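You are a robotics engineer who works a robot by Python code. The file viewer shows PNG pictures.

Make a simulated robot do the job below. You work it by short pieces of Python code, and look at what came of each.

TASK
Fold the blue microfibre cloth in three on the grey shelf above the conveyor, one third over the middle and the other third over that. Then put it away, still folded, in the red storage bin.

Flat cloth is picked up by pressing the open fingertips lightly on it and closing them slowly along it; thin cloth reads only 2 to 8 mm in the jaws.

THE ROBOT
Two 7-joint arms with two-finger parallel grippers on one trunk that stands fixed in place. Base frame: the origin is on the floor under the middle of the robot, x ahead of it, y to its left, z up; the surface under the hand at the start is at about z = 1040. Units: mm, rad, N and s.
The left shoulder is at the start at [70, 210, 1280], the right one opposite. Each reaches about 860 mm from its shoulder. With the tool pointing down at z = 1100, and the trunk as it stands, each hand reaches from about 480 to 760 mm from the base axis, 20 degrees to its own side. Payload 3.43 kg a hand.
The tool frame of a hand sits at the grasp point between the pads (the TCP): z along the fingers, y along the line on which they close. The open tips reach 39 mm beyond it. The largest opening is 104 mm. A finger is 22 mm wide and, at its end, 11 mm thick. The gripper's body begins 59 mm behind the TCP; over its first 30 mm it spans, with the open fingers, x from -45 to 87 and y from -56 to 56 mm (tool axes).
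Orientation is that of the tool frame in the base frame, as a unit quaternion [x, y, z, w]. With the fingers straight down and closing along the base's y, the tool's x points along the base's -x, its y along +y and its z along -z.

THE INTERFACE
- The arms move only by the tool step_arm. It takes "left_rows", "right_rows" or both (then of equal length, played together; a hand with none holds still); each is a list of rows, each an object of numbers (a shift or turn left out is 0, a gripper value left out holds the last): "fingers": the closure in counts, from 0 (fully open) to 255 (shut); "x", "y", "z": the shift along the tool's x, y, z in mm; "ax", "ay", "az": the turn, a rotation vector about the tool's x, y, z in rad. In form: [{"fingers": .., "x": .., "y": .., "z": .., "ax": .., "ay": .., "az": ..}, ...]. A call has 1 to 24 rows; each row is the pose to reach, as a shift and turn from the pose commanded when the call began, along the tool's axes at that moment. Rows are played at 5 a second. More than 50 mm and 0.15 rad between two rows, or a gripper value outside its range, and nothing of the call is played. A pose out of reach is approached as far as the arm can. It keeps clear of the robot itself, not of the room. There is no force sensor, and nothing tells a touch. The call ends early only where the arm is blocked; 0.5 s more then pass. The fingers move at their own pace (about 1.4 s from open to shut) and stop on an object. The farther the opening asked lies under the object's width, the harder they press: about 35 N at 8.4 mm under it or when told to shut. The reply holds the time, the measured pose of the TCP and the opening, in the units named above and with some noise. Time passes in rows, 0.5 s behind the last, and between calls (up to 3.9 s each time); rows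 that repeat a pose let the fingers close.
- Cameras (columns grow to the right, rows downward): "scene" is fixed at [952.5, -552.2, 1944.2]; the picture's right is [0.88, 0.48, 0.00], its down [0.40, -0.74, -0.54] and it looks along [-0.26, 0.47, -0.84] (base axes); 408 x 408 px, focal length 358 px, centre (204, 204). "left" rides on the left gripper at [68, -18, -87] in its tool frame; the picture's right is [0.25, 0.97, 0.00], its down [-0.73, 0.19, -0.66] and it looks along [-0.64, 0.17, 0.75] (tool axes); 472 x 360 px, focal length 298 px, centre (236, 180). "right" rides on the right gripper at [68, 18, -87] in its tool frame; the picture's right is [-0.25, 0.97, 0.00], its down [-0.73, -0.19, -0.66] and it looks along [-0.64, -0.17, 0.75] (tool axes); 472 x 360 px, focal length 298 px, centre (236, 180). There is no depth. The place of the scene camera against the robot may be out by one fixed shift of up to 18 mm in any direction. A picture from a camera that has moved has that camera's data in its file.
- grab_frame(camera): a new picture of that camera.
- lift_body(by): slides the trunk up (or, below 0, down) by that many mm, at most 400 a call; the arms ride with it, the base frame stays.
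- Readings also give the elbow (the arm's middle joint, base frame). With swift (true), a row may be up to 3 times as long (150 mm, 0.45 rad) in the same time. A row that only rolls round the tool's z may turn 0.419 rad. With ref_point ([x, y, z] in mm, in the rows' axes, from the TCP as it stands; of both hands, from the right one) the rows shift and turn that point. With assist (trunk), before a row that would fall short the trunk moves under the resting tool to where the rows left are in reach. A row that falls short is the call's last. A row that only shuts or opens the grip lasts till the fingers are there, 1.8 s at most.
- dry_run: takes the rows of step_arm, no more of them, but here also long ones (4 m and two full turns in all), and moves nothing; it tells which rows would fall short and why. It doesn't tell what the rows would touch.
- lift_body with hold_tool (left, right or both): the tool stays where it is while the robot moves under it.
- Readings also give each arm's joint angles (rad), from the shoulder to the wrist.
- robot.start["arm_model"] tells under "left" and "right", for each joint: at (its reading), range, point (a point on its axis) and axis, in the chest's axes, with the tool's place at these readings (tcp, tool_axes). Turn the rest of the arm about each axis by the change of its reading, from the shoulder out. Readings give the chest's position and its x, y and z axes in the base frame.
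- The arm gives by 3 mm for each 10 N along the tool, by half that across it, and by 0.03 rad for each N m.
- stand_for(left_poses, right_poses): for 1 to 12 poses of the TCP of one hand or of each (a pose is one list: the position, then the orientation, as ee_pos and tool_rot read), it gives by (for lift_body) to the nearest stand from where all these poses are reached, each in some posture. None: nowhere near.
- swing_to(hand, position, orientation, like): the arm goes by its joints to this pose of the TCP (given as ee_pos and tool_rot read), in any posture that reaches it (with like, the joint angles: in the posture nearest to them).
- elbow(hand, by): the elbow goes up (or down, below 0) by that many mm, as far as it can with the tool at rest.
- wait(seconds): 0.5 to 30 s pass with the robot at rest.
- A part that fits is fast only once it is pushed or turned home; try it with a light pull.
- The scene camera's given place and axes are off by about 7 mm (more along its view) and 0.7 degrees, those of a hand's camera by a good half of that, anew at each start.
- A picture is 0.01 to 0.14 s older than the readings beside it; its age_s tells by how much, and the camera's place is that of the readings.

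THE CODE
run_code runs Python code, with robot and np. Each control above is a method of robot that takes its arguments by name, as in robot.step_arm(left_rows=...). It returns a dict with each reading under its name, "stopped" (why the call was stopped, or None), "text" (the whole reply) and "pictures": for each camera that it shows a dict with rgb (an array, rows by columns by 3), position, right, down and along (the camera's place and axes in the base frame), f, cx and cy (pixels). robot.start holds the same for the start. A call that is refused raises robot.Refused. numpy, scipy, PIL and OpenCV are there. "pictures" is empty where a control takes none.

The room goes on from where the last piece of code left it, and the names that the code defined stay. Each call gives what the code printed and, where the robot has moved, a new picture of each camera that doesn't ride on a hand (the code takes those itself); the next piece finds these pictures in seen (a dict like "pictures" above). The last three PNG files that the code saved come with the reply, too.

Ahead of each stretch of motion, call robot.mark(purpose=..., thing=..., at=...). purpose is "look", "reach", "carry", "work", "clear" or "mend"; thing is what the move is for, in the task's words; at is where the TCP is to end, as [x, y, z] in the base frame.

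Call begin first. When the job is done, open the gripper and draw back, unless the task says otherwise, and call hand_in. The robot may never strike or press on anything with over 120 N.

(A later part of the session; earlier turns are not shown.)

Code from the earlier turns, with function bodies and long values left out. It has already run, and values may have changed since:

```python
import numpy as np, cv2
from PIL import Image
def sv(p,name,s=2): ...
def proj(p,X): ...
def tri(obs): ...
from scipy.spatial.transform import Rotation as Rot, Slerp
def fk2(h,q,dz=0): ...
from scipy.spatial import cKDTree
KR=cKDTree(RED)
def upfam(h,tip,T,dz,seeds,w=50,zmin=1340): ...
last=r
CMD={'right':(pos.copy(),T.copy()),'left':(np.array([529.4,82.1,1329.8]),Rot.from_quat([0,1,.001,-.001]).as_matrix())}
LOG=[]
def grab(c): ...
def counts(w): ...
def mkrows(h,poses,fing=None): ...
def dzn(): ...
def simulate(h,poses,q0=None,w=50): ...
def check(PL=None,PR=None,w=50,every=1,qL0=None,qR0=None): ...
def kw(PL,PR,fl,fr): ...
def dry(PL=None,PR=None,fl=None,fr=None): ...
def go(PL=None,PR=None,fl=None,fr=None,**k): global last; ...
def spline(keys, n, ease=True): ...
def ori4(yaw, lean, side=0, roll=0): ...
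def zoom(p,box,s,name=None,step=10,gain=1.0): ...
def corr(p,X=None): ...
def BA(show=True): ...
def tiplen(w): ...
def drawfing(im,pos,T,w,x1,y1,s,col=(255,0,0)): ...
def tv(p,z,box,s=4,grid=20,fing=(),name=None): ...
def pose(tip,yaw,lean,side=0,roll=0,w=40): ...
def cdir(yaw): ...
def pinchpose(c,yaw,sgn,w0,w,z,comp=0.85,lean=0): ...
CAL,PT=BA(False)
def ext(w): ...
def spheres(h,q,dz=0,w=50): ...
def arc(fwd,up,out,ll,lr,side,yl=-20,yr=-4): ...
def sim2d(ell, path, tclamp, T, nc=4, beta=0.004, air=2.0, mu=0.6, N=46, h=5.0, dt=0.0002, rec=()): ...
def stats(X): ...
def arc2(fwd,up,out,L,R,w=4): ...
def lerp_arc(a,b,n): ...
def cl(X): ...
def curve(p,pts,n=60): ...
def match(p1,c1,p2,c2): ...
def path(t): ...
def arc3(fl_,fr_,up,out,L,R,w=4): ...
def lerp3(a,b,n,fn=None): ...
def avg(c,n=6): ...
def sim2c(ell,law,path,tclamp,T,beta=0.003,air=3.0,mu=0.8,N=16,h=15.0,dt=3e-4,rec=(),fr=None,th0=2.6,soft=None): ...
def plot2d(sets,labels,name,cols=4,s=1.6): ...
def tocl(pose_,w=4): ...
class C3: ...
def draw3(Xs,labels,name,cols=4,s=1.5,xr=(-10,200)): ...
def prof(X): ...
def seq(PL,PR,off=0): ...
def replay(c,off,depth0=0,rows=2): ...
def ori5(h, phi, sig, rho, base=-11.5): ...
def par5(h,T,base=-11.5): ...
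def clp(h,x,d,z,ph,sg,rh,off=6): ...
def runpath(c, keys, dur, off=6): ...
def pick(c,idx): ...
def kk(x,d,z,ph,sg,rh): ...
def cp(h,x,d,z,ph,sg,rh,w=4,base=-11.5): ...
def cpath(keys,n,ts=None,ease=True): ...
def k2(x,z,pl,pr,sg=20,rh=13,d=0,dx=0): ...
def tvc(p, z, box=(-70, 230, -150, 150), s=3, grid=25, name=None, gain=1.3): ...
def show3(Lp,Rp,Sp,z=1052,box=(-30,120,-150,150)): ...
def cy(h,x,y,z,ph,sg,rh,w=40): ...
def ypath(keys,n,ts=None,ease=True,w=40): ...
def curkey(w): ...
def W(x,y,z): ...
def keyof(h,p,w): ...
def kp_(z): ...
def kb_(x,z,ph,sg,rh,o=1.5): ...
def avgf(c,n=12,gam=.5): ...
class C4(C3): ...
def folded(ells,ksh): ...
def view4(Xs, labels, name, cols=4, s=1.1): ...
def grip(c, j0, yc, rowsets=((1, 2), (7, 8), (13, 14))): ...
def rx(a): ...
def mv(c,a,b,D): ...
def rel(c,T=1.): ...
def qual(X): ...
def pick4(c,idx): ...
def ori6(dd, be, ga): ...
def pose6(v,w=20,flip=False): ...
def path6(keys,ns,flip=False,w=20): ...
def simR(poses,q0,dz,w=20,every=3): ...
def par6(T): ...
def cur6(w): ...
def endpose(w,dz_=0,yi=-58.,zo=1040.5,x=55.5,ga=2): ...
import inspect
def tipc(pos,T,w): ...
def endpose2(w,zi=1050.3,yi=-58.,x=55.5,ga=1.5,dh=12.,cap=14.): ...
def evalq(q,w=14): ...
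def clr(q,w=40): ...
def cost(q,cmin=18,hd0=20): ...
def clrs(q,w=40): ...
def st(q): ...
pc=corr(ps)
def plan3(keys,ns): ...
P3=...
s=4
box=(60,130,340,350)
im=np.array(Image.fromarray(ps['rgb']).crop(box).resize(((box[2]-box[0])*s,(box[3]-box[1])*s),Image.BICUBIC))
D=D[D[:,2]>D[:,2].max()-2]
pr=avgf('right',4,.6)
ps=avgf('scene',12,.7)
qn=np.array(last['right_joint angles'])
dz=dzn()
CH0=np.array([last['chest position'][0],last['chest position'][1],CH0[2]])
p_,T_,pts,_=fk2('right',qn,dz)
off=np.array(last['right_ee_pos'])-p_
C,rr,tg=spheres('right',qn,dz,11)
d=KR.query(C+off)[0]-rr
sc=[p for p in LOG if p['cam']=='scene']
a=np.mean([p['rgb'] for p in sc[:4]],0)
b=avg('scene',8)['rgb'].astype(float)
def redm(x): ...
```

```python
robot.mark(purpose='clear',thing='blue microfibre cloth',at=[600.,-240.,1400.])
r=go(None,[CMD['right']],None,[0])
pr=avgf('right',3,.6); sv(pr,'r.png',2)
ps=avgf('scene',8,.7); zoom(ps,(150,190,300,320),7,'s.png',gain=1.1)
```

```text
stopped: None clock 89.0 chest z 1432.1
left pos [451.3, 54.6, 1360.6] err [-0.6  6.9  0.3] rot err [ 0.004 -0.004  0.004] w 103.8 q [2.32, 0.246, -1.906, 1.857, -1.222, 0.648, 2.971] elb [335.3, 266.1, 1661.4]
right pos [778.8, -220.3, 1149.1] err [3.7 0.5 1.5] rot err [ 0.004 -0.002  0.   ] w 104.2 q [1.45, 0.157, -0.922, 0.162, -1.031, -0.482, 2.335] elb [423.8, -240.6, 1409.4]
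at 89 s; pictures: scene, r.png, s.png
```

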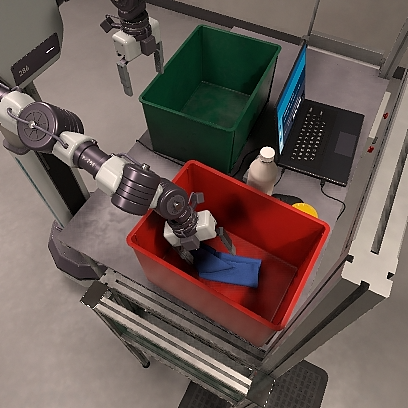

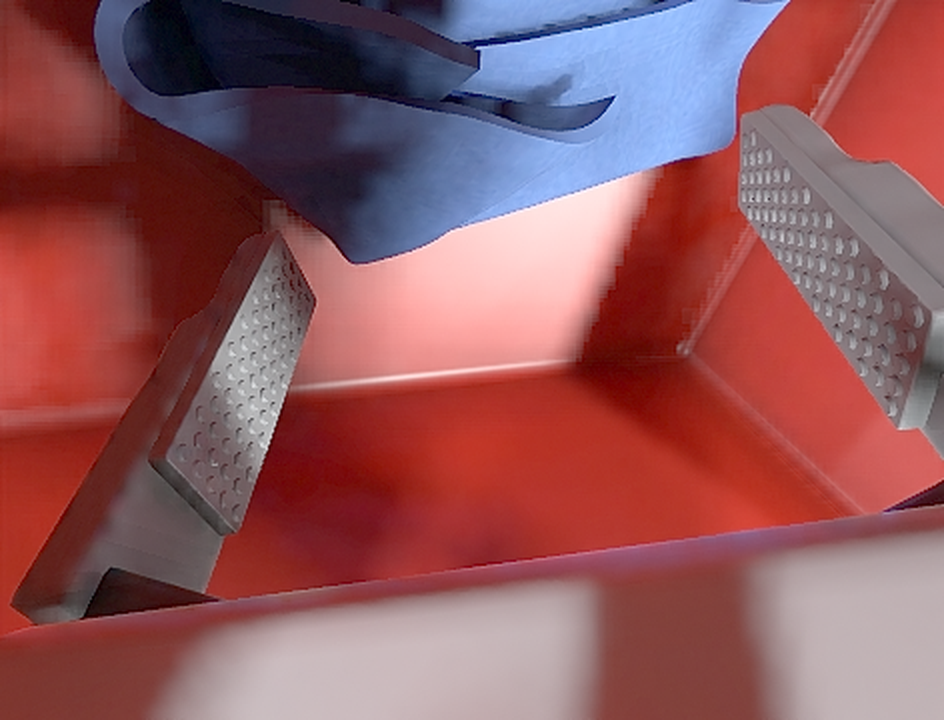

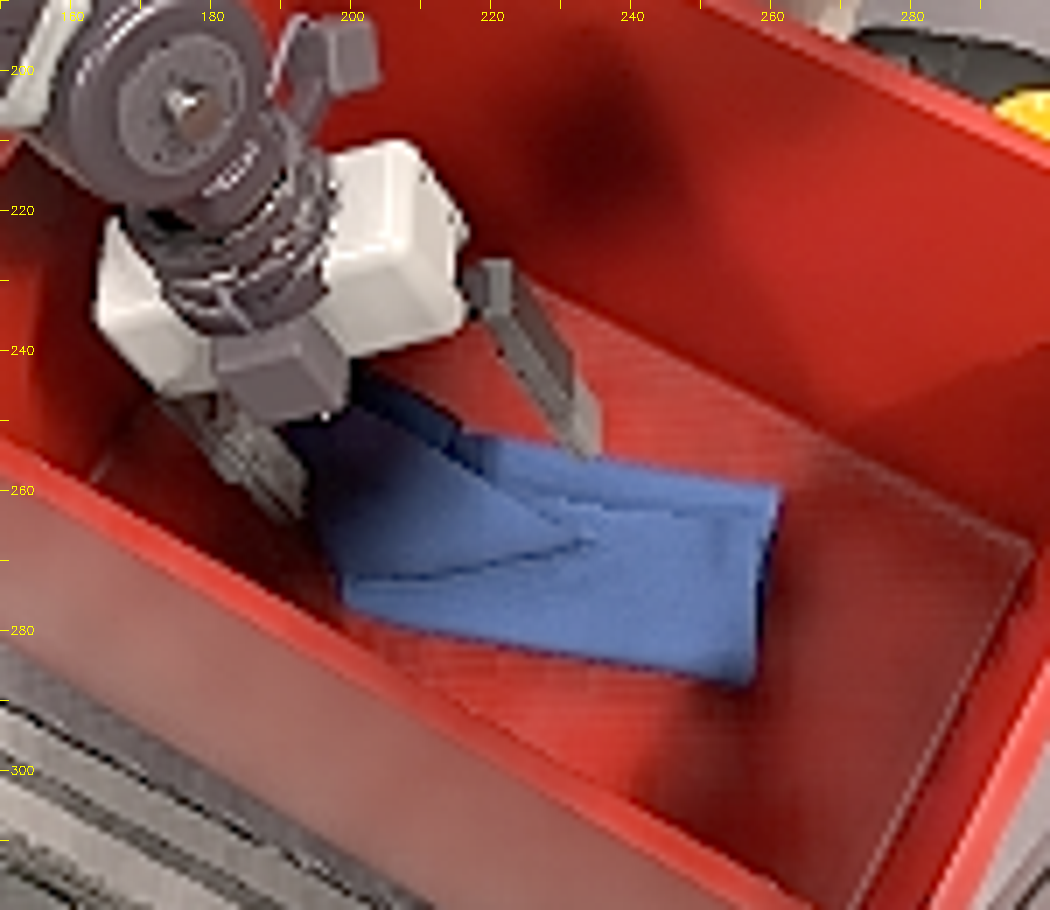

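```python
pr=avg('right',12); prg=dict(pr); prg['rgb']=(255*(pr['rgb']/255)**.45).astype(np.uint8); zoom(prg,(30,0,330,150),4,'r.png')
ps=avgf('scene',30,.5); zoom(ps,(175,230,270,295),12,'s.png',gain=1.1)
tv(ps,1062,(680,940,-300,-100),4,20,name='t.png')
```

```text
at 89 s; pictures: r.png, s.png, t.png
```

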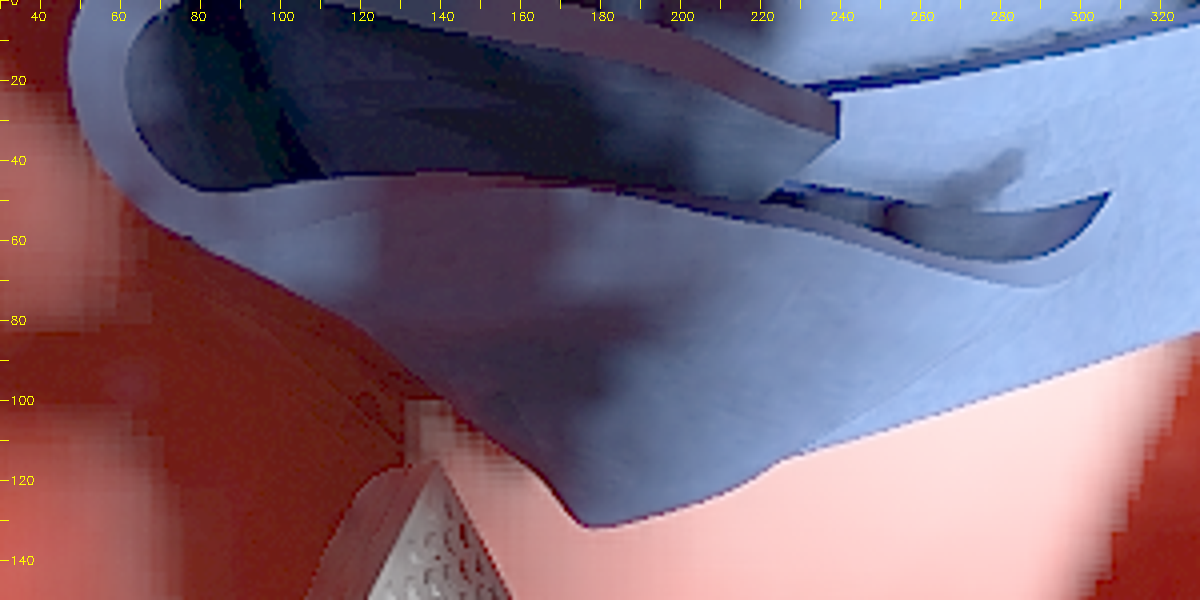

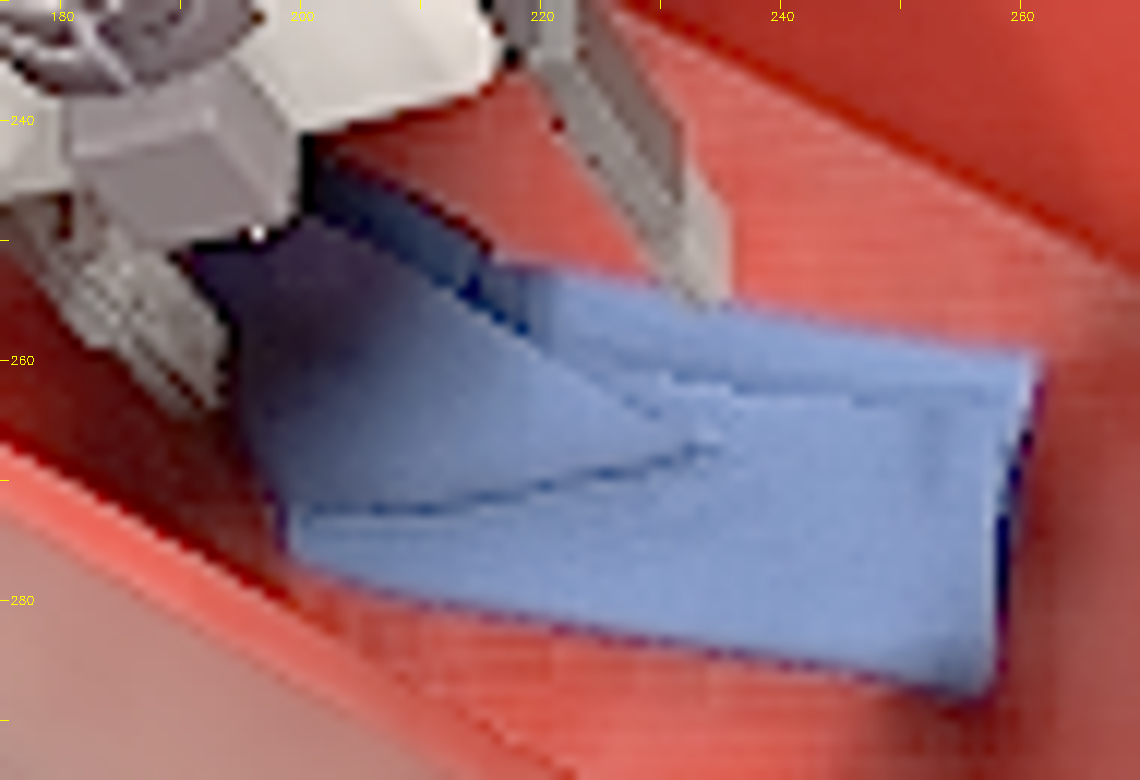

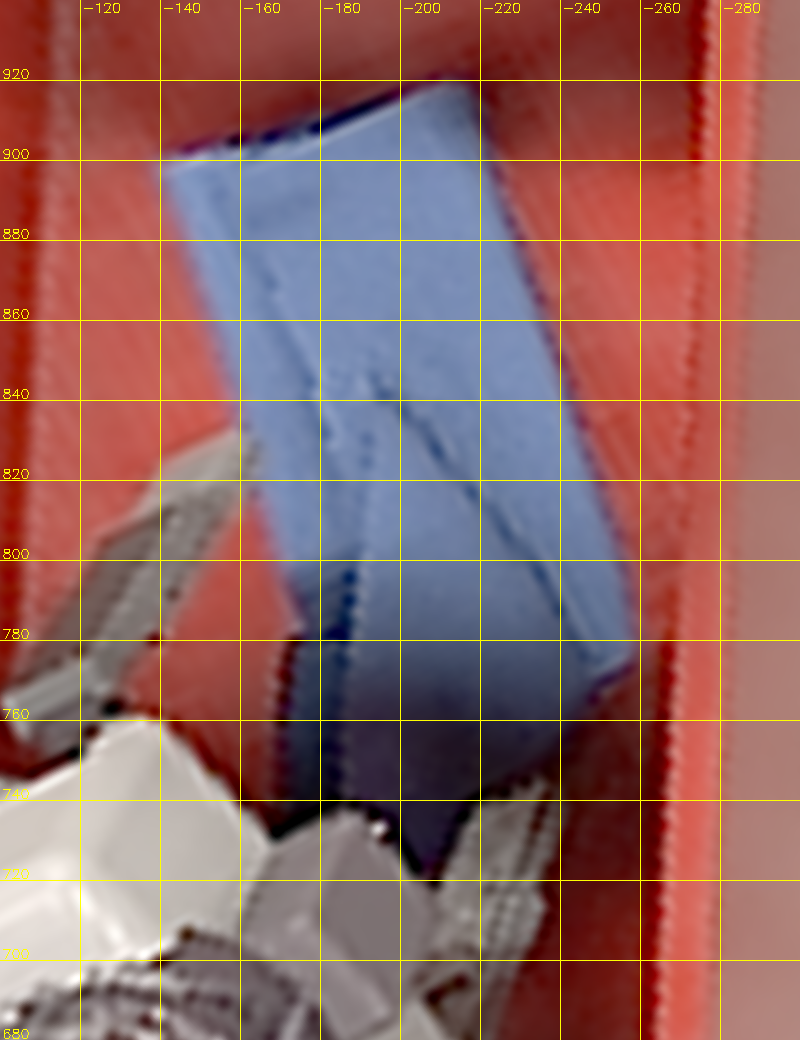

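```python
pc=corr(ps); ph=corr(pr)
print(ph['position'])
for nm,(a,b) in dict(tip=((306,48),(234,266.8)),flapcorner=((239,27),(216.3,252)),rightfold=((178,131),(199,276.5)),freeR=((364,74),(256.5,287.5)),freeflap=((392,2),(259,264))).items():
    X,e=tri([(ph,*a),(pc,*b)]); print(nm,X.round(0),np.round(e,1))
# end edge: intersect hand rays with the sheet of scene rays along the same edge
def curve_tri(hpts,spts):
    sp=np.array(spts,float); t=np.linspace(0,len(sp)-1,200); S=np.stack([np.interp(t,np.arange(len(sp)),sp[:,k]) for k in (0,1)],1)
    out=[]
    for u,v in hpts:
        R_=[tri([(ph,u,v),(pc,*s)]) for s in S]; k=int(np.argmin([sum(r[1]) for r in R_])); out.append(R_[k][0]); print((u,v),R_[k][0].round(0),S[k].round(1),np.round(R_[k][1],1))
    return np.array(out)
E1=curve_tri([(300,62),(285,71),(260,66),(230,58),(200,53),(170,49),(140,49),(110,54),(85,59),(65,50),(52,32)],[(234,266.5),(229,264),(220,258.5),(214,254.5),(207,251),(201,248.5),(195,245.5),(188,242)])
E2=curve_tri([(236,27),(215,17),(195,8),(175,2)],[(216.3,251.5),(214,248.7),(208,245),(202,242),(195,239)])
```

```text
[ 718.1495938  -162.62720824 1224.08732432]
tip [ 846. -198. 1078.] [0.9 0.9]
flapcorner [ 790. -189. 1093.] [1.2 1.2]
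rightfold [ 777. -259. 1064.] [1.4 1.4]
freeR [ 919. -215. 1066.] [2.2 2.2]
freeflap [ 899. -164. 1081.] [1.5 1.5]
(300, 62) [ 836. -202. 1089.] [230.3 264.7] [0.1 0.1]
(285, 71) [ 820. -205. 1098.] [224.4 261.2] [0.1 0.1]
(260, 66) [ 804. -203. 1098.] [219.1 257.9] [0. 0.]
(230, 58) [ 787. -200. 1098.] [213.6 254.3] [0.1 0.1]
(200, 53) [ 773. -200. 1096.] [208.9 251.9] [0.1 0.1]
(170, 49) [ 759. -200. 1095.] [204.4 249.9] [0.1 0.1]
(140, 49) [ 747. -200. 1095.] [200. 248.] [0. 0.]
(110, 54) [ 735. -202. 1099.] [195.5 245.8] [0.1 0.1]
(85, 59) [ 726. -203. 1103.] [192.2 244.1] [0.2 0.2]
(65, 50) [ 720. -202. 1099.] [190.7 243.4] [0.1 0.1]
(52, 32) [ 717. -198. 1091.] [190.2 243.1] [0.1 0.1]
(236, 27) [ 789. -188. 1094.] [216.3 251.5] [0.4 0.4]
(215, 17) [ 777. -185. 1096.] [213.1 248.2] [0. 0.]
(195, 8) [ 769. -183. 1093.] [210.6 246.6] [0.1 0.1]
(175, 2) [ 760. -182. 1093.] [207.8 244.9] [0. 0.]
at 89 s; pictures: none, as the robot has not moved
```

```python
pm=np.array(last['right_ee_pos']); Tm=Rot.from_quat(last['right_tool_rot']).as_matrix()
tc=tipc(pm,Tm,104.2)
box=(170,220,250,275); s=14
im=zoom(ps,box,s,gain=1.15)
def fingbox(pm,Tm,w,sg):
    return np.array([pm+Tm@np.array([xx,sg*(w/2+t),tiplen(w)-zz]) for zz in (0,37) for t in (0,11) for xx in (-11,11)])
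ED=[(0,1),(1,3),(3,2),(2,0),(0,4),(1,5),(2,6),(3,7)]
for sg in (-1,1):
    uv=(proj(pc,fingbox(pm,Tm,104.2,sg))-box[:2])*s
    for a_,b_ in ED: cv2.line(im,tuple(uv[a_].astype(int)),tuple(uv[b_].astype(int)),(0,255,0),1)
Image.fromarray(im).save('a.png')
im=zoom(prg,(0,0,472,260),3)
for sg in (-1,1):
    uv=(proj(ph,fingbox(pm,Tm,104.2,sg)))*3
    for a_,b_ in ED: cv2.line(im,tuple(uv[a_].astype(int)),tuple(uv[b_].astype(int)),(0,255,0),1)
Image.fromarray(im).save('b.png')
print({k:v.round(0).tolist() for k,v in tc.items()})
zoom(ps,(240,240,320,335),10,'c.png',gain=1.1)
print(CAL)
```

```text
{'outer': [[759.0, -251.0, 1094.0], [750.0, -231.0, 1091.0], [751.0, -256.0, 1089.0], [741.0, -236.0, 1086.0]], 'inner': [[842.0, -204.0, 1137.0], [832.0, -184.0, 1134.0], [850.0, -199.0, 1142.0], [841.0, -179.0, 1139.0]]}
{'left': array([-3.11714834e-01, -5.70804014e-01, -6.92934446e+00,  9.88266772e-04,
        5.28751301e-03, -1.43054288e-03]), 'right': array([-7.52965681e+00,  4.44377004e+00, -6.99628886e-01,  1.61090827e-05,
       -3.30020798e-03,  1.06680246e-04]), 'scene': array([-5.72961857e+00, -7.79947995e-01,  5.29845433e+00,  2.36363944e-03,
        4.91099317e-03,  6.02308583e-03])}
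at 89 s; pictures: a.png, b.png, c.png
```

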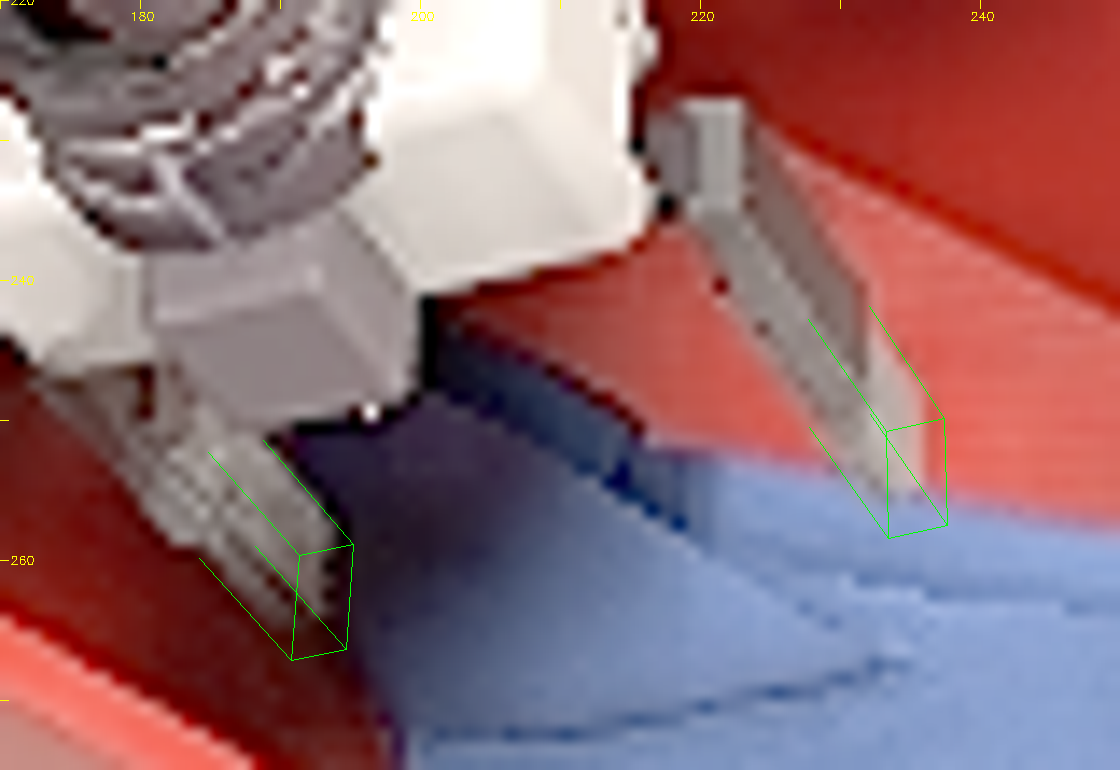

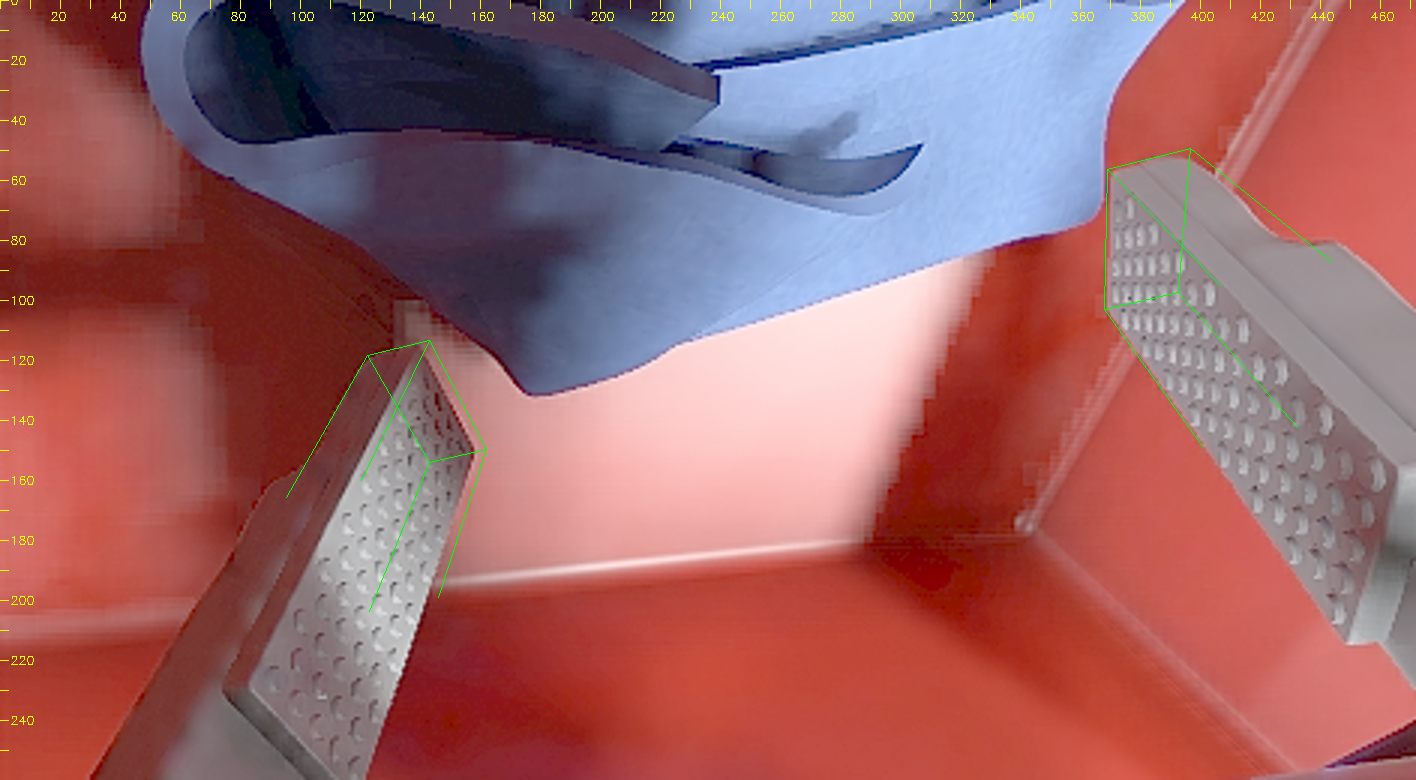

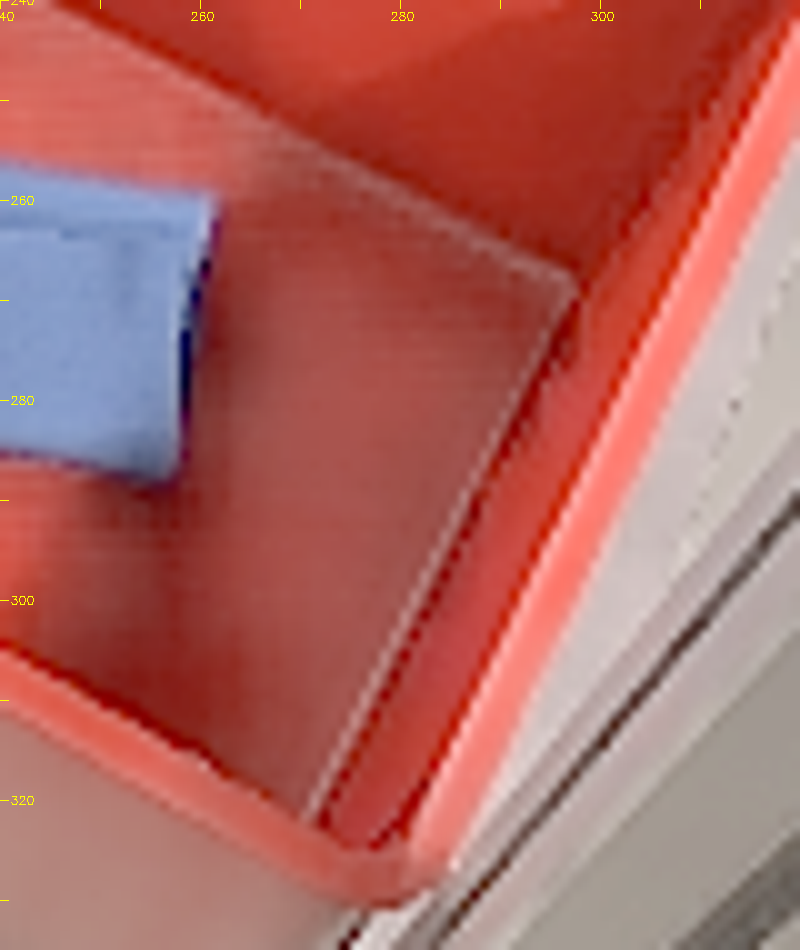

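```python
pc2=dict(pc); pc2['cx']=pc['cx']-0.9; pc2['cy']=pc['cy']-1.9
pc_old=pc; pc=pc2
print('floor far edge'); F=curve_tri([(432,0),(415,38),(406,57),(373,115)],[(296.5,268),(270.5,322),(262,339.6)])
for nm,(a,b) in dict(tip=((306,48),(234,266.8)),flapcorner=((239,27),(216.3,252)),rightfold=((178,131),(199,276.5)),freeR=((364,74),(256.5,287.5))).items():
    X,e=tri([(ph,*a),(pc,*b)]); print(nm,X.round(0),np.round(e,1))
E1=curve_tri([(300,62),(285,71),(260,66),(230,58),(200,53),(170,49),(140,49),(110,54),(85,59),(65,50),(52,32)],[(234,266.5),(229,264),(220,258.5),(214,254.5),(207,251),(201,248.5),(195,245.5),(188,242)])
print('flap end'); E2=curve_tri([(236,27),(215,17),(195,8),(175,2)],[(216.3,251.5),(214,248.7),(208,245),(202,242),(195,239)])
print('top flap edge'); E3=curve_tri([(240,23),(280,17),(320,9),(350,4)],[(220,258),(230,261),(240,262.7),(250,263.5),(259,264)])
print('right side'); E4=curve_tri([(230,113),(280,97),(330,82)],[(200,277.5),(220,281.7),(240,285.2),(257,287.7)])
```

```text
floor far edge
(432, 0) [ 992. -158. 1042.] [289.7 282.1] [0.3 0.3]
(415, 38) [ 991. -187. 1045.] [285.3 291.3] [0.3 0.3]
(406, 57) [ 990. -203. 1047.] [282.9 296.2] [0.1 0.1]
(373, 115) [ 987. -260. 1047.] [273.5 315.8] [0.2 0.2]
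tip [ 850. -199. 1073.] [1.2 1.2]
flapcorner [ 793. -190. 1087.] [1.2 1.2]
rightfold [ 780. -261. 1059.] [0.4 0.4]
freeR [ 923. -217. 1063.] [2.8 2.8]
(300, 62) [ 840. -204. 1084.] [230.7 264.8] [0. 0.]
(285, 71) [ 824. -206. 1093.] [224.7 261.4] [0.1 0.1]
(260, 66) [ 807. -205. 1093.] [219.1 257.9] [0. 0.]
(230, 58) [ 790. -202. 1093.] [213.3 254.2] [0.1 0.1]
(200, 53) [ 775. -201. 1091.] [208.4 251.7] [0.1 0.1]
(170, 49) [ 761. -201. 1089.] [203.8 249.7] [0. 0.]
(140, 49) [ 748. -202. 1090.] [199.1 247.6] [0.1 0.1]
(110, 54) [ 735. -203. 1094.] [194.6 245.3] [0. 0.]
(85, 59) [ 726. -205. 1098.] [191.2 243.6] [0.1 0.1]
(65, 50) [ 720. -203. 1094.] [189.5 242.7] [0.1 0.1]
(52, 32) [ 717. -200. 1085.] [189.2 242.6] [0.1 0.1]
flap end
(236, 27) [ 792. -189. 1088.] [216.3 251.5] [0.3 0.3]
(215, 17) [ 780. -186. 1090.] [212.9 248. ] [0. 0.]
(195, 8) [ 771. -184. 1087.] [210.2 246.4] [0. 0.]
(175, 2) [ 762. -183. 1087.] [207.5 244.7] [0. 0.]
top flap edge
(240, 23) [ 807. -191. 1064.] [220.8 258.2] [0. 0.]
(280, 17) [ 833. -186. 1062.] [230.7 261.1] [0.1 0.1]
(320, 9) [ 860. -178. 1064.] [241.1 262.8] [0. 0.]
(350, 4) [ 878. -172. 1068.] [248.5 263.4] [0. 0.]
right side
(230, 113) [ 818. -251. 1055.] [214.2 280.5] [0.2 0.2]
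(280, 97) [ 858. -238. 1054.] [230.2 283.5] [0. 0.]
(330, 82) [ 900. -225. 1056.] [247.5 286.3] [0. 0.]
at 89 s; pictures: none, as the robot has not moved
```

```python
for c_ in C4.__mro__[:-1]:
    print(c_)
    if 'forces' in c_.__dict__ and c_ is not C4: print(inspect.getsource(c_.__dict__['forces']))
print(C4.th,C4.muc)
import os,time; print(os.cpu_count())
for k,v in list(globals().items()):
    if isinstance(v,C4): print(k,v.B,(v.kb.ravel()*v.h**3/9810)**(1/3),v.ksh,v.beta,v.mu,v.tw)
try:
    import numba; print('numba')
except Exception as e: print(e)
import shutil; print(shutil.which('gcc'),shutil.which('cc'),shutil.which('tcc'))
```

```text
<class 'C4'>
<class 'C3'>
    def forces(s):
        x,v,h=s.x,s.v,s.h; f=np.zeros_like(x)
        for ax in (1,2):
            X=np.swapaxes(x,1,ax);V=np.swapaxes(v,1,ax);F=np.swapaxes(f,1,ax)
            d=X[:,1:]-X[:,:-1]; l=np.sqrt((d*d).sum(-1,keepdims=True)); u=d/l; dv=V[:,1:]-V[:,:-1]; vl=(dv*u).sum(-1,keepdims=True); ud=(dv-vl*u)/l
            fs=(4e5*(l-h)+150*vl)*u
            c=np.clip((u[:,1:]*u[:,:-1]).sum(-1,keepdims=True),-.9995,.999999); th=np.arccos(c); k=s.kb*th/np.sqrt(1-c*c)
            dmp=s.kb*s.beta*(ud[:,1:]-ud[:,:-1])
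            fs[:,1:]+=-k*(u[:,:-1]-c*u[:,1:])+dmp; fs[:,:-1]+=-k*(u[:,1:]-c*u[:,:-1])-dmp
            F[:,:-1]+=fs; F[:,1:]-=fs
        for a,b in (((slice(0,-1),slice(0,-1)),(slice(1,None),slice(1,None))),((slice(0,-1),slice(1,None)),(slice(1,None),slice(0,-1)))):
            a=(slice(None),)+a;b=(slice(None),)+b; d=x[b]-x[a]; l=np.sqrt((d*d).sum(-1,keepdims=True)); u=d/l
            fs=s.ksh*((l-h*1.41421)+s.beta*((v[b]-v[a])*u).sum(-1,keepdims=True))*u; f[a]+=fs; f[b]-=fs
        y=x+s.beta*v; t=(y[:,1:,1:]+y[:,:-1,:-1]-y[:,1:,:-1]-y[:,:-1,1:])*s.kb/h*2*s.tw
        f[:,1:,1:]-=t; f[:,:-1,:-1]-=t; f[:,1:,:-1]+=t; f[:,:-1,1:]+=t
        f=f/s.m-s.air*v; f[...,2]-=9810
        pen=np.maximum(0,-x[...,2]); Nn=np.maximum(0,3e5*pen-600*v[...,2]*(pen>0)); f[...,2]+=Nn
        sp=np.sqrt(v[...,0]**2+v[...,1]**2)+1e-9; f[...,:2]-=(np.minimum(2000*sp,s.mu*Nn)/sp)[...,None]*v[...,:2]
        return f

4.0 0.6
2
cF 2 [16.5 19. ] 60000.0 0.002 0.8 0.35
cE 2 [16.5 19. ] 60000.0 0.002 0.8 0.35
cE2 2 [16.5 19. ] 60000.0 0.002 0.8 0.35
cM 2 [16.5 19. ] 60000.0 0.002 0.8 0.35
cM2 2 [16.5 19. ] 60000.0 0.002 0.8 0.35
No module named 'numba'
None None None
at 89 s; pictures: none, as the robot has not moved
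```

```python
import copy,time
t0=time.time()
ua=np.array([np.cos(np.radians(17.6)),np.sin(np.radians(17.6)),0]); va=np.array([ua[1],-ua[0],0]); Pc=np.array([802.8,-210,1047.]); MB=np.stack([va,ua,[0,0,1]],1)
tob=lambda X:X@MB.T+Pc
tom=lambda X:(np.array(X,float)-Pc)@MB
c0=folded([16.5,19],6e4); print(c0.x[0,:,0].round(0).tolist())
c=copy.deepcopy(c0)
nodes=[(15,0),(11,0),(0,0),(8,15),(6,15),(10,15)]
tgt={ (15,0):tom([850,-199,1075]),(11,0):tom([792,-202,1092]),(0,0):tom([792,-189,1087])}
I=np.array([n[0] for n in nodes]);J=np.array([n[1] for n in nodes]); c.cl={'h':(I,J)}; S0=c.x[:,I,J].copy()
N=12
for k in range(1,N+1):
    s=(1-np.cos(np.pi*k/N))/2; Tg=S0.copy()
    for m,n in enumerate(nodes[:3]):
        a=S0[:,m]; b=tgt[n]; L=np.linalg.norm(b-a[0]); ph_=np.pi*k/N
        Tg[:,m]=a+(b-a)*s+np.array([0,0,1])*np.sin(ph_)*L*(0.40 if m==0 else 0.30)
    c.run(.1,{'h':Tg})
c.run(.3,{'h':Tg}); Xh=c.x.copy(); c.run(.8); cD=c
print(time.time()-t0)
def render(X,p,s=3,box=None,bg=None,scale=1):
    B=tob(X); n=len(B); uv=proj(p,B.reshape(-1,3)).reshape(n,n,2); dep=(B-p['position'])@p['along']
    box=box or (0,0,472,200); im=np.full(((box[3]-box[1])*s,(box[2]-box[0])*s,3),255,np.uint8)
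    for d,i,j in sorted([(-dep[i:i+2,j:j+2].mean(),i,j) for i in range(n-1) for j in range(n-1)]):
        q=np.array([uv[i,j],uv[i+1,j],uv[i+1,j+1],uv[i,j+1]]); Q=np.array([B[i,j],B[i+1,j],B[i+1,j+1],B[i,j+1]]); nz=np.cross(Q[2]-Q[0],Q[3]-Q[1]); k=.55+.45*abs(nz[2])/np.linalg.norm(nz)
        P_=((q-box[:2])*s).astype(np.int32); cv2.fillPoly(im,[P_],tuple(k*np.array((255,170,90) if i<5 else (110,160,255) if i<11 else (120,230,120)))); cv2.polylines(im,[P_],True,(60,60,60),1)
    return im
rows=[np.hstack([render(X,ph,2,(0,-60,400,140)),cv2.resize(render(X,pc,6,(175,230,270,295)),(584,400))]) for X in (Xh[0],cD.x[0],cD.x[1])]
Image.fromarray(np.vstack(rows)).save('a.png')
for b in (0,1): print([tob(cD.x[b,i,0]).round(0).tolist() for i in (15,13,11,8,5,2,0)])
```

```text
[[30.0, -113.0, 4.0], [15.0, -113.0, 4.0], [0.0, -112.0, 4.0], [-14.0, -112.0, 7.0], [-29.0, -112.0, 11.0], [-42.0, -113.0, 4.0], [-28.0, -113.0, -0.0], [-13.0, -113.0, -0.0], [2.0, -113.0, -0.0], [17.0, -113.0, -0.0], [32.0, -113.0, -0.0], [47.0, -113.0, 0.0], [38.0, -112.0, 13.0], [24.0, -112.0, 12.0], [9.0, -113.0, 9.0], [-6.0, -113.0, 9.0]]
26.15088653564453
[[698.0, -241.0, 1055.0], [705.0, -269.0, 1060.0], [711.0, -290.0, 1047.0], [697.0, -247.0, 1047.0], [683.0, -205.0, 1050.0], [697.0, -244.0, 1051.0], [707.0, -273.0, 1051.0]]
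[[730.0, -347.0, 1047.0], [720.0, -319.0, 1047.0], [711.0, -290.0, 1047.0], [697.0, -247.0, 1047.0], [684.0, -207.0, 1056.0], [698.0, -245.0, 1055.0], [708.0, -273.0, 1051.0]]
at 89 s; pictures: a.png
```

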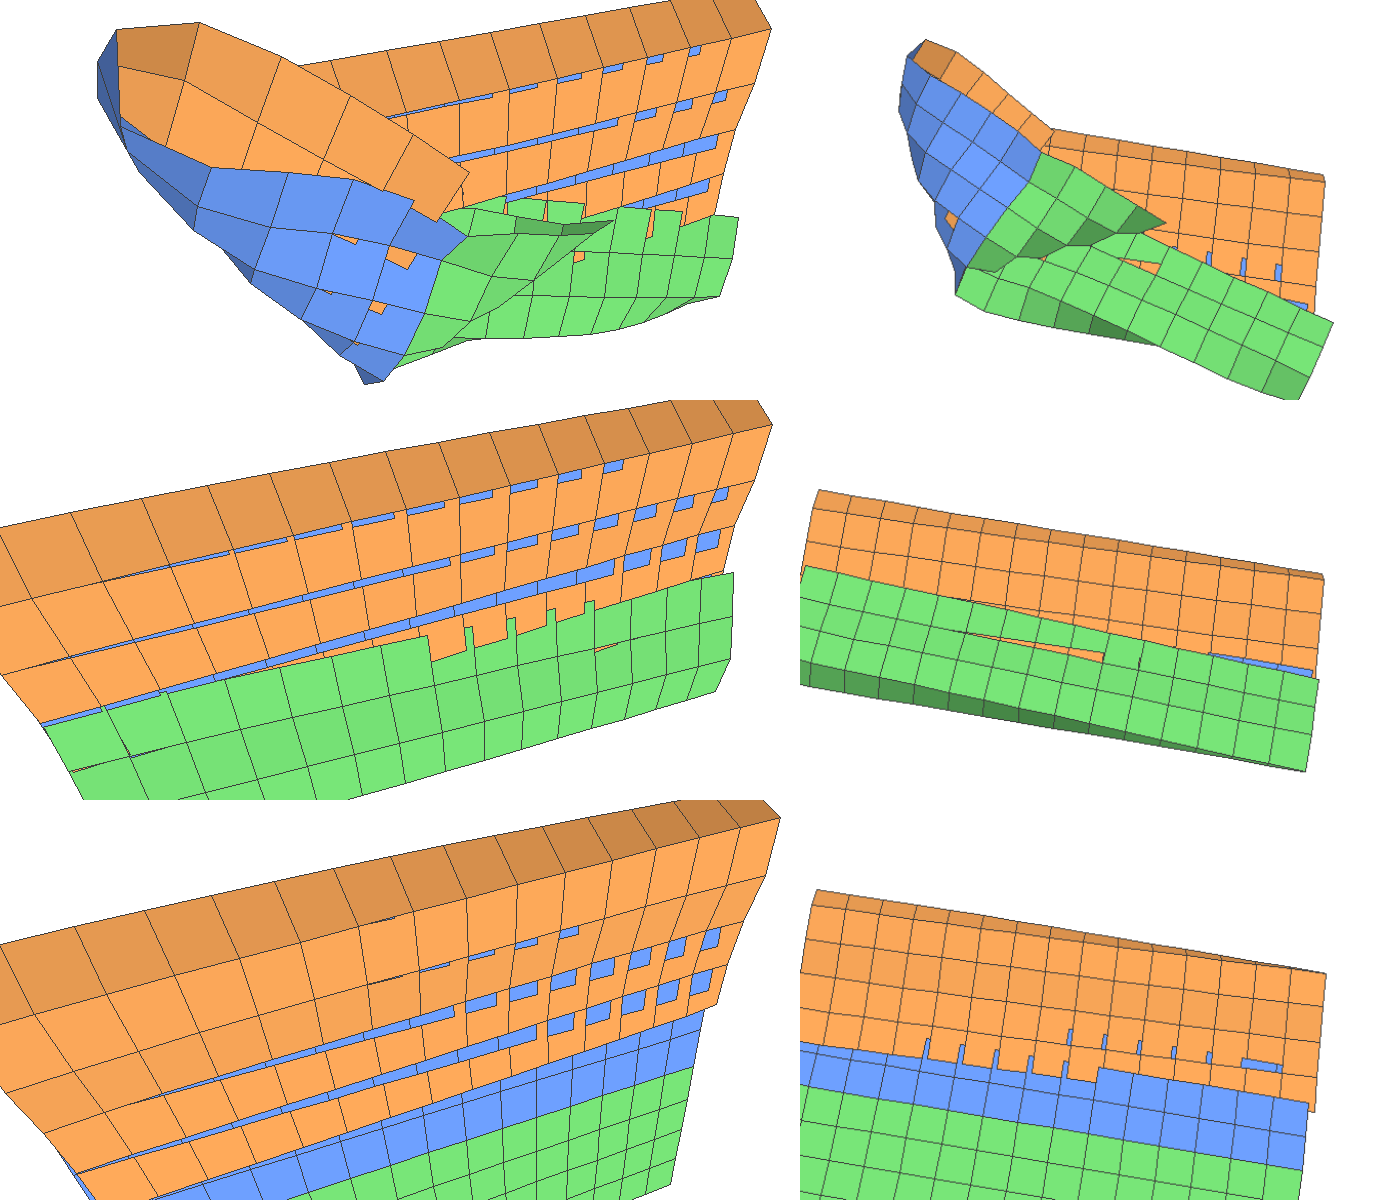

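```python
class C5(C4):
    muc=1.0; ct=700.; fing=None; muf=1.0
    def forces(s):
        f=C3.forces(s); X=s.x.reshape(-1,3); V=s.v.reshape(-1,3); N=s.n*s.n
        if s.cnt%20==0:
            P_=[];T_=[]
            for b in range(s.B):
                x=X[b*N:(b+1)*N]; cen=x[s.tri].mean(1); m=cKDTree(x).sparse_distance_matrix(cKDTree(cen),14.,output_type='ndarray'); i,t=m['i'],m['j']; k=s.far[i,t]; P_.append(i[k]+b*N); T_.append(s.tri[t[k]]+b*N)
            p=np.concatenate(P_);t=np.concatenate(T_); d,w,nn=s.geo(X,p,t); k=(w.min(1)>-.3)&(np.abs(d)<s.th+5); s.p,s.t,s.sg=p[k],t[k],np.sign(d[k])
        G=np.zeros_like(X)
        if len(s.p):
            d,w,nn=s.geo(X,s.p,s.t); d=d*s.sg; k=(d<s.th)&(w.min(1)>-.12)
            if k.any():
                p,t,d,w,nn=s.p[k],s.t[k],d[k],np.clip(w[k],0,1),nn[k]*s.sg[k,None]; w/=w.sum(1,keepdims=True); vr=V[p]-(V[t]*w[...,None]).sum(1); vn=(vr*nn).sum(1)
                Fn=np.maximum(0,4e4*(s.th-d)-60*vn); vt=vr-vn[:,None]*nn; sp=np.sqrt((vt*vt).sum(1))+1e-9; F=Fn[:,None]*nn-(np.minimum(s.ct*sp,s.muc*Fn)/sp)[:,None]*vt
                ii=np.concatenate([p,t.ravel()]); FF=np.concatenate([F,(-F[:,None]*w[...,None]).reshape(-1,3)]); G+=np.stack([np.bincount(ii,FF[:,a],len(X)) for a in range(3)],-1)
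        if s.fing is not None:
            # fingers: boxes; centre c (B,K,3), axes R (B,K,3,3), velocity (B,K,3)
            cc,RR,vv=s.fing; hs=np.array([11,5.5,40.])
            if s.cnt%20==0:
                if not hasattr(s,'bw'): s.bw=np.array([(a,b,3-a-b) for a in range(4) for b in range(4-a)])/3.
                L=[]
                for b in range(s.B):
                    x=X[b*N:(b+1)*N]; cen=x[s.tri].mean(1)
                    for kf in range(cc.shape[1]):
                        l=(cen-cc[b,kf])@RR[b,kf]; near=np.nonzero(np.linalg.norm(np.maximum(0,np.abs(l)-hs),axis=1)<18)[0]
                        for t in near: L.append((b,kf,t))
                s.fl=np.array(L,int).reshape(-1,3)
            if len(s.fl):
                b,kf,t=s.fl.T; T=s.tri[t]+(b*N)[:,None]; Pp=np.einsum('sk,nkd->nsd',s.bw,X[T]); R_=RR[b,kf]; l=np.einsum('nsd,nde->nse',Pp-cc[b,kf][:,None],R_)
                q=np.abs(l)-(hs-1); out=np.maximum(q,0); do=np.linalg.norm(out,axis=-1); sd=do+np.minimum(q.max(-1),0)-3
                n_,s_=np.nonzero(sd<0)
                if len(n_):
                    o=out[n_,s_]; ins=do[n_,s_]<1e-9; o[ins]=np.eye(3)[q[n_,s_][ins].argmax(-1)]; o=o/np.linalg.norm(o,axis=1,keepdims=True)*np.sign(l[n_,s_]); nn=np.einsum('nde,ne->nd',R_[n_],o)
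                    w=s.bw[s_]; vr=(V[T[n_]]*w[...,None]).sum(1)-vv[b[n_],kf[n_]]; vn=(vr*nn).sum(1); Fn=np.maximum(0,-3e4*sd[n_,s_]-40*vn); vt=vr-vn[:,None]*nn; sp=np.sqrt((vt*vt).sum(1))+1e-9
                    F=Fn[:,None]*nn-(np.minimum(150*sp,s.muf*Fn)/sp)[:,None]*vt; ii=T[n_].ravel(); FF=(F[:,None]*w[...,None]).reshape(-1,3); G+=np.stack([np.bincount(ii,FF[:,a],len(X)) for a in range(3)],-1)
            cc+=vv*s.dt
        s.cnt+=1
        return f+G.reshape(f.shape)/s.m
def folded5(ells,ksh,ct=400.):
    c=C5(ells,beta=.002,ksh=ksh,mu=1.0); c.ct=ct; c.setup()
    pr_=np.array([(23,4.5),(8,5),(-7,6.5),(-22,9),(-36.5,11),(-37,-0+0.1),(-22,0),(-7,0),(8,0),(23,0),(38,1),(39,15),(24,15),(9,12),(-6,11.5),(-21,13.5)],float)
    pr_[4]=(-36,13.5); 
    c.x[...,0]=pr_[None,:,None,0]; c.x[...,2]=pr_[None,:,None,1]; c.x[...,1]-=4; c.run(.4); return c
def dogear(c,hold=.3):
    nodes=[(15,0),(11,0),(0,0),(8,15),(6,15),(10,15),(15,8),(15,11),(15,15),(10,6)]
    tgt={ (15,0):tom([850,-199,1075]),(11,0):tom([792,-202,1092]),(0,0):tom([792,-189,1087])}
    I=np.array([n[0] for n in nodes]);J=np.array([n[1] for n in nodes]); c.cl={'h':(I,J)}; S0=c.x[:,I,J].copy(); N=10
    for k in range(1,N+1):
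        s=(1-np.cos(np.pi*k/N))/2; Tg=S0.copy()
        for m,n in enumerate(nodes[:3]):
            a=S0[:,m]; b=tgt[n]; L=np.linalg.norm(b-a[0]); Tg[:,m]=a+(b-a)*s+np.array([0,0,1])*np.sin(np.pi*k/N)*L*(0.36 if m==0 else 0.27)
        c.run(.1,{'h':Tg})
    c.run(hold,{'h':Tg}); return c
def sheet(Xs,name,cols=2):
    ims=[np.hstack([render(X,ph,1,(0,-60,400,140)),cv2.resize(render(X,pc,3,(160,225,270,300)),(293,200))]) for X in Xs]
    while len(ims)%cols: ims.append(np.full_like(ims[0],255))
    Image.fromarray(np.vstack([np.hstack(ims[i:i+cols]) for i in range(0,len(ims),cols)])).save(name)
t0=time.time()
c0=folded5([10,12,14,16],2e4)
for b in range(4): print(c0.x[b,:,8][:,[0,2]].round(0).astype(int).tolist())
c=dogear(copy.deepcopy(c0)); cH=copy.deepcopy(c); c.run(.8); cD=c; print(time.time()-t0)
sheet([x for b in range(4) for x in (cH.x[b],cD.x[b])],'a.png')
for b in range(4): print([tob(cD.x[b,i,0]).round(0).astype(int).tolist() for i in (15,13,11,8,5,2,0)], np.abs(cD.v[b]).max().round(0))
```

```text
[[23, 4], [8, 4], [-7, 4], [-22, 4], [-33, 14], [-37, 0], [-22, 0], [-7, 0], [8, 0], [23, 0], [38, 0], [38, 15], [25, 8], [10, 8], [-5, 8], [-20, 8]]
[[23, 4], [8, 4], [-7, 4], [-22, 5], [-33, 14], [-37, 0], [-22, 0], [-7, 0], [8, 0], [23, 0], [38, 0], [39, 15], [25, 11], [10, 8], [-5, 8], [-20, 8]]
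[[23, 4], [8, 4], [-7, 4], [-21, 7], [-34, 15], [-37, 0], [-22, 0], [-7, 0], [8, 0], [23, 0], [38, 0], [40, 15], [25, 12], [11, 8], [-4, 8], [-19, 11]]
[[24, 4], [9, 4], [-6, 4], [-21, 9], [-34, 15], [-37, 0], [-22, 0], [-7, 0], [8, 0], [23, 0], [38, 0], [40, 15], [25, 13], [11, 8], [-4, 8], [-18, 12]]
50.13374352455139
[[827, -193, 1068], [802, -200, 1079], [774, -207, 1073], [735, -229, 1074], [719, -226, 1072], [761, -211, 1077], [784, -212, 1059]] 33.0
[[702, -217, 1055], [704, -247, 1055], [707, -276, 1061], [699, -252, 1047], [686, -209, 1047], [688, -223, 1051], [695, -252, 1051]] 26.0
[[691, -237, 1055], [701, -265, 1056], [711, -293, 1055], [699, -252, 1047], [686, -209, 1047], [689, -224, 1052], [695, -253, 1051]] 79.0
[[693, -246, 1055], [704, -273, 1059], [712, -294, 1047], [699, -251, 1047], [685, -208, 1047], [691, -233, 1055], [700, -261, 1050]] 56.0
at 89 s; pictures: a.png
```

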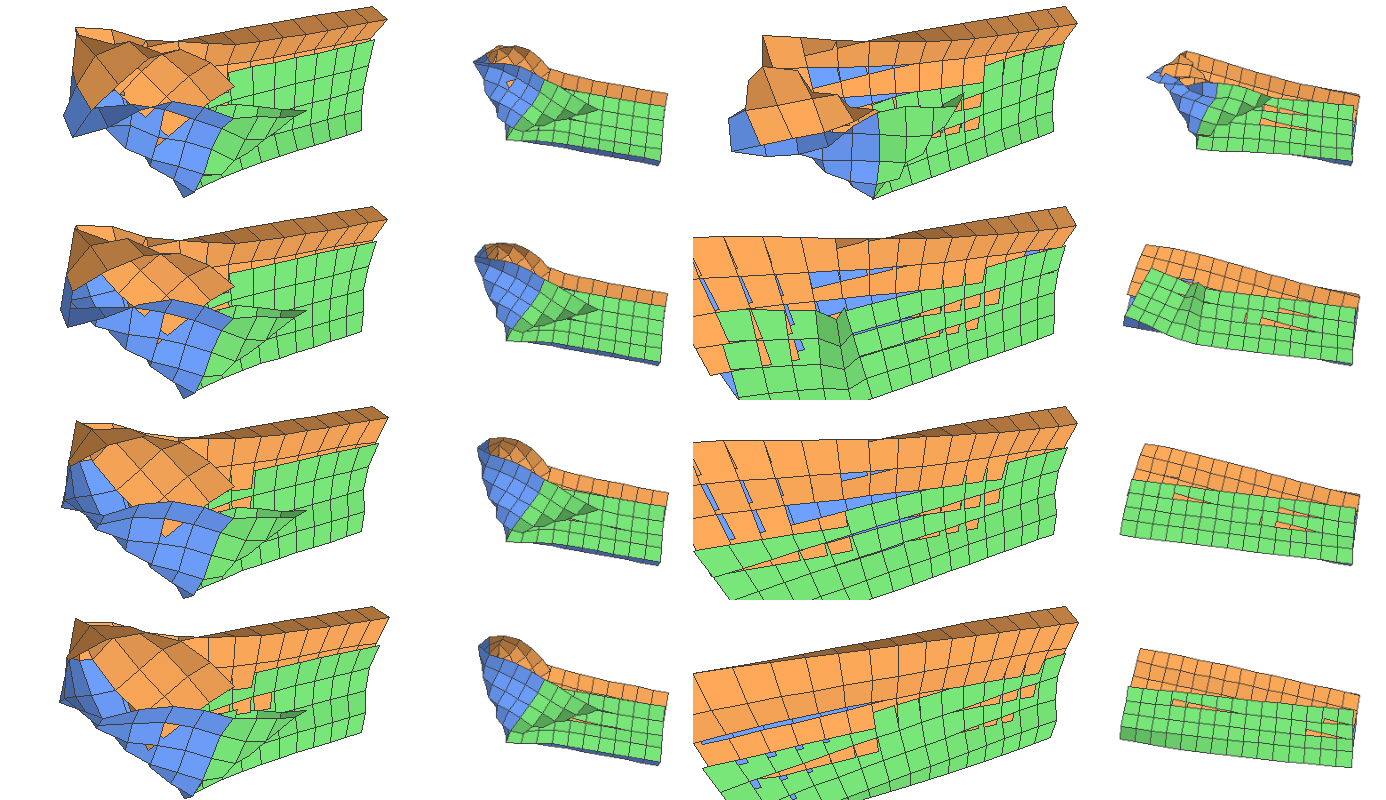

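```python
def fboxes(pose,w):
    p,T=pose; cs=np.array([tom(p+T@np.array([0,sg*(w/2+5.5),tiplen(w)-40])) for sg in (-1,1)]); R_=MB.T@T
    return cs,np.array([R_,R_])
def setf(c,poses,ws):
    L=[fboxes(p,w) for p,w in zip(poses,ws)]; c.fing=[np.array([l[0] for l in L]),np.array([l[1] for l in L]),np.zeros((c.B,2,3))]; c.cnt=0
def movef(c,seq,dtrow=.2,sub=4):
    # seq: list over rows of list over batch of (pose,w)
    for row in seq:
        L=[fboxes(p,w) for p,w in row]; C1=np.array([l[0] for l in L]); R1=np.array([l[1] for l in L]); R0_=c.fing[1].copy()
        c.fing[2][:]=(C1-c.fing[0])/dtrow
        for k in range(sub):
            a=(k+.5)/sub; M=R0_*(1-a)+R1*a; U,_,Vt=np.linalg.svd(M); c.fing[1]=U@Vt; c.run(dtrow/sub)
        c.fing[1]=R1; c.fing[2][:]=0
t0=time.time()
c=copy.deepcopy(cH); setf(c,[(pm,Tm)]*4,[104]*4); c.run(.1,{'h':c.x[:,c.cl['h'][0],c.cl['h'][1]].copy()}); c.run(1.0); cD=c; print(time.time()-t0)
sheet([cD.x[b] for b in range(4)],'a.png')
for b in range(4): print([tob(cD.x[b,i,0]).round(0).astype(int).tolist() for i in (15,13,11,8,5,2,0)], np.abs(cD.v[b]).max().round(0))
prg2=dict(pr); prg2['rgb']=(255*(avg('right',30)['rgb']/255)**.4).astype(np.uint8); zoom(prg2,(70,50,230,170),8,'r.png')
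```

```text
17.701319217681885
[[828, -195, 1068], [803, -201, 1078], [776, -205, 1067], [736, -224, 1075], [718, -224, 1075], [760, -210, 1078], [783, -211, 1060]] 31.0
[[701, -218, 1055], [704, -248, 1055], [707, -277, 1062], [699, -252, 1047], [686, -208, 1047], [688, -222, 1051], [694, -252, 1051]] 10.0
[[691, -240, 1055], [702, -268, 1055], [712, -294, 1050], [699, -252, 1047], [686, -209, 1047], [688, -224, 1052], [695, -253, 1050]] 37.0
[[693, -247, 1055], [704, -274, 1060], [712, -294, 1047], [698, -251, 1047], [685, -208, 1047], [692, -233, 1055], [700, -261, 1050]] 18.0
at 89 s; pictures: a.png, r.png
```

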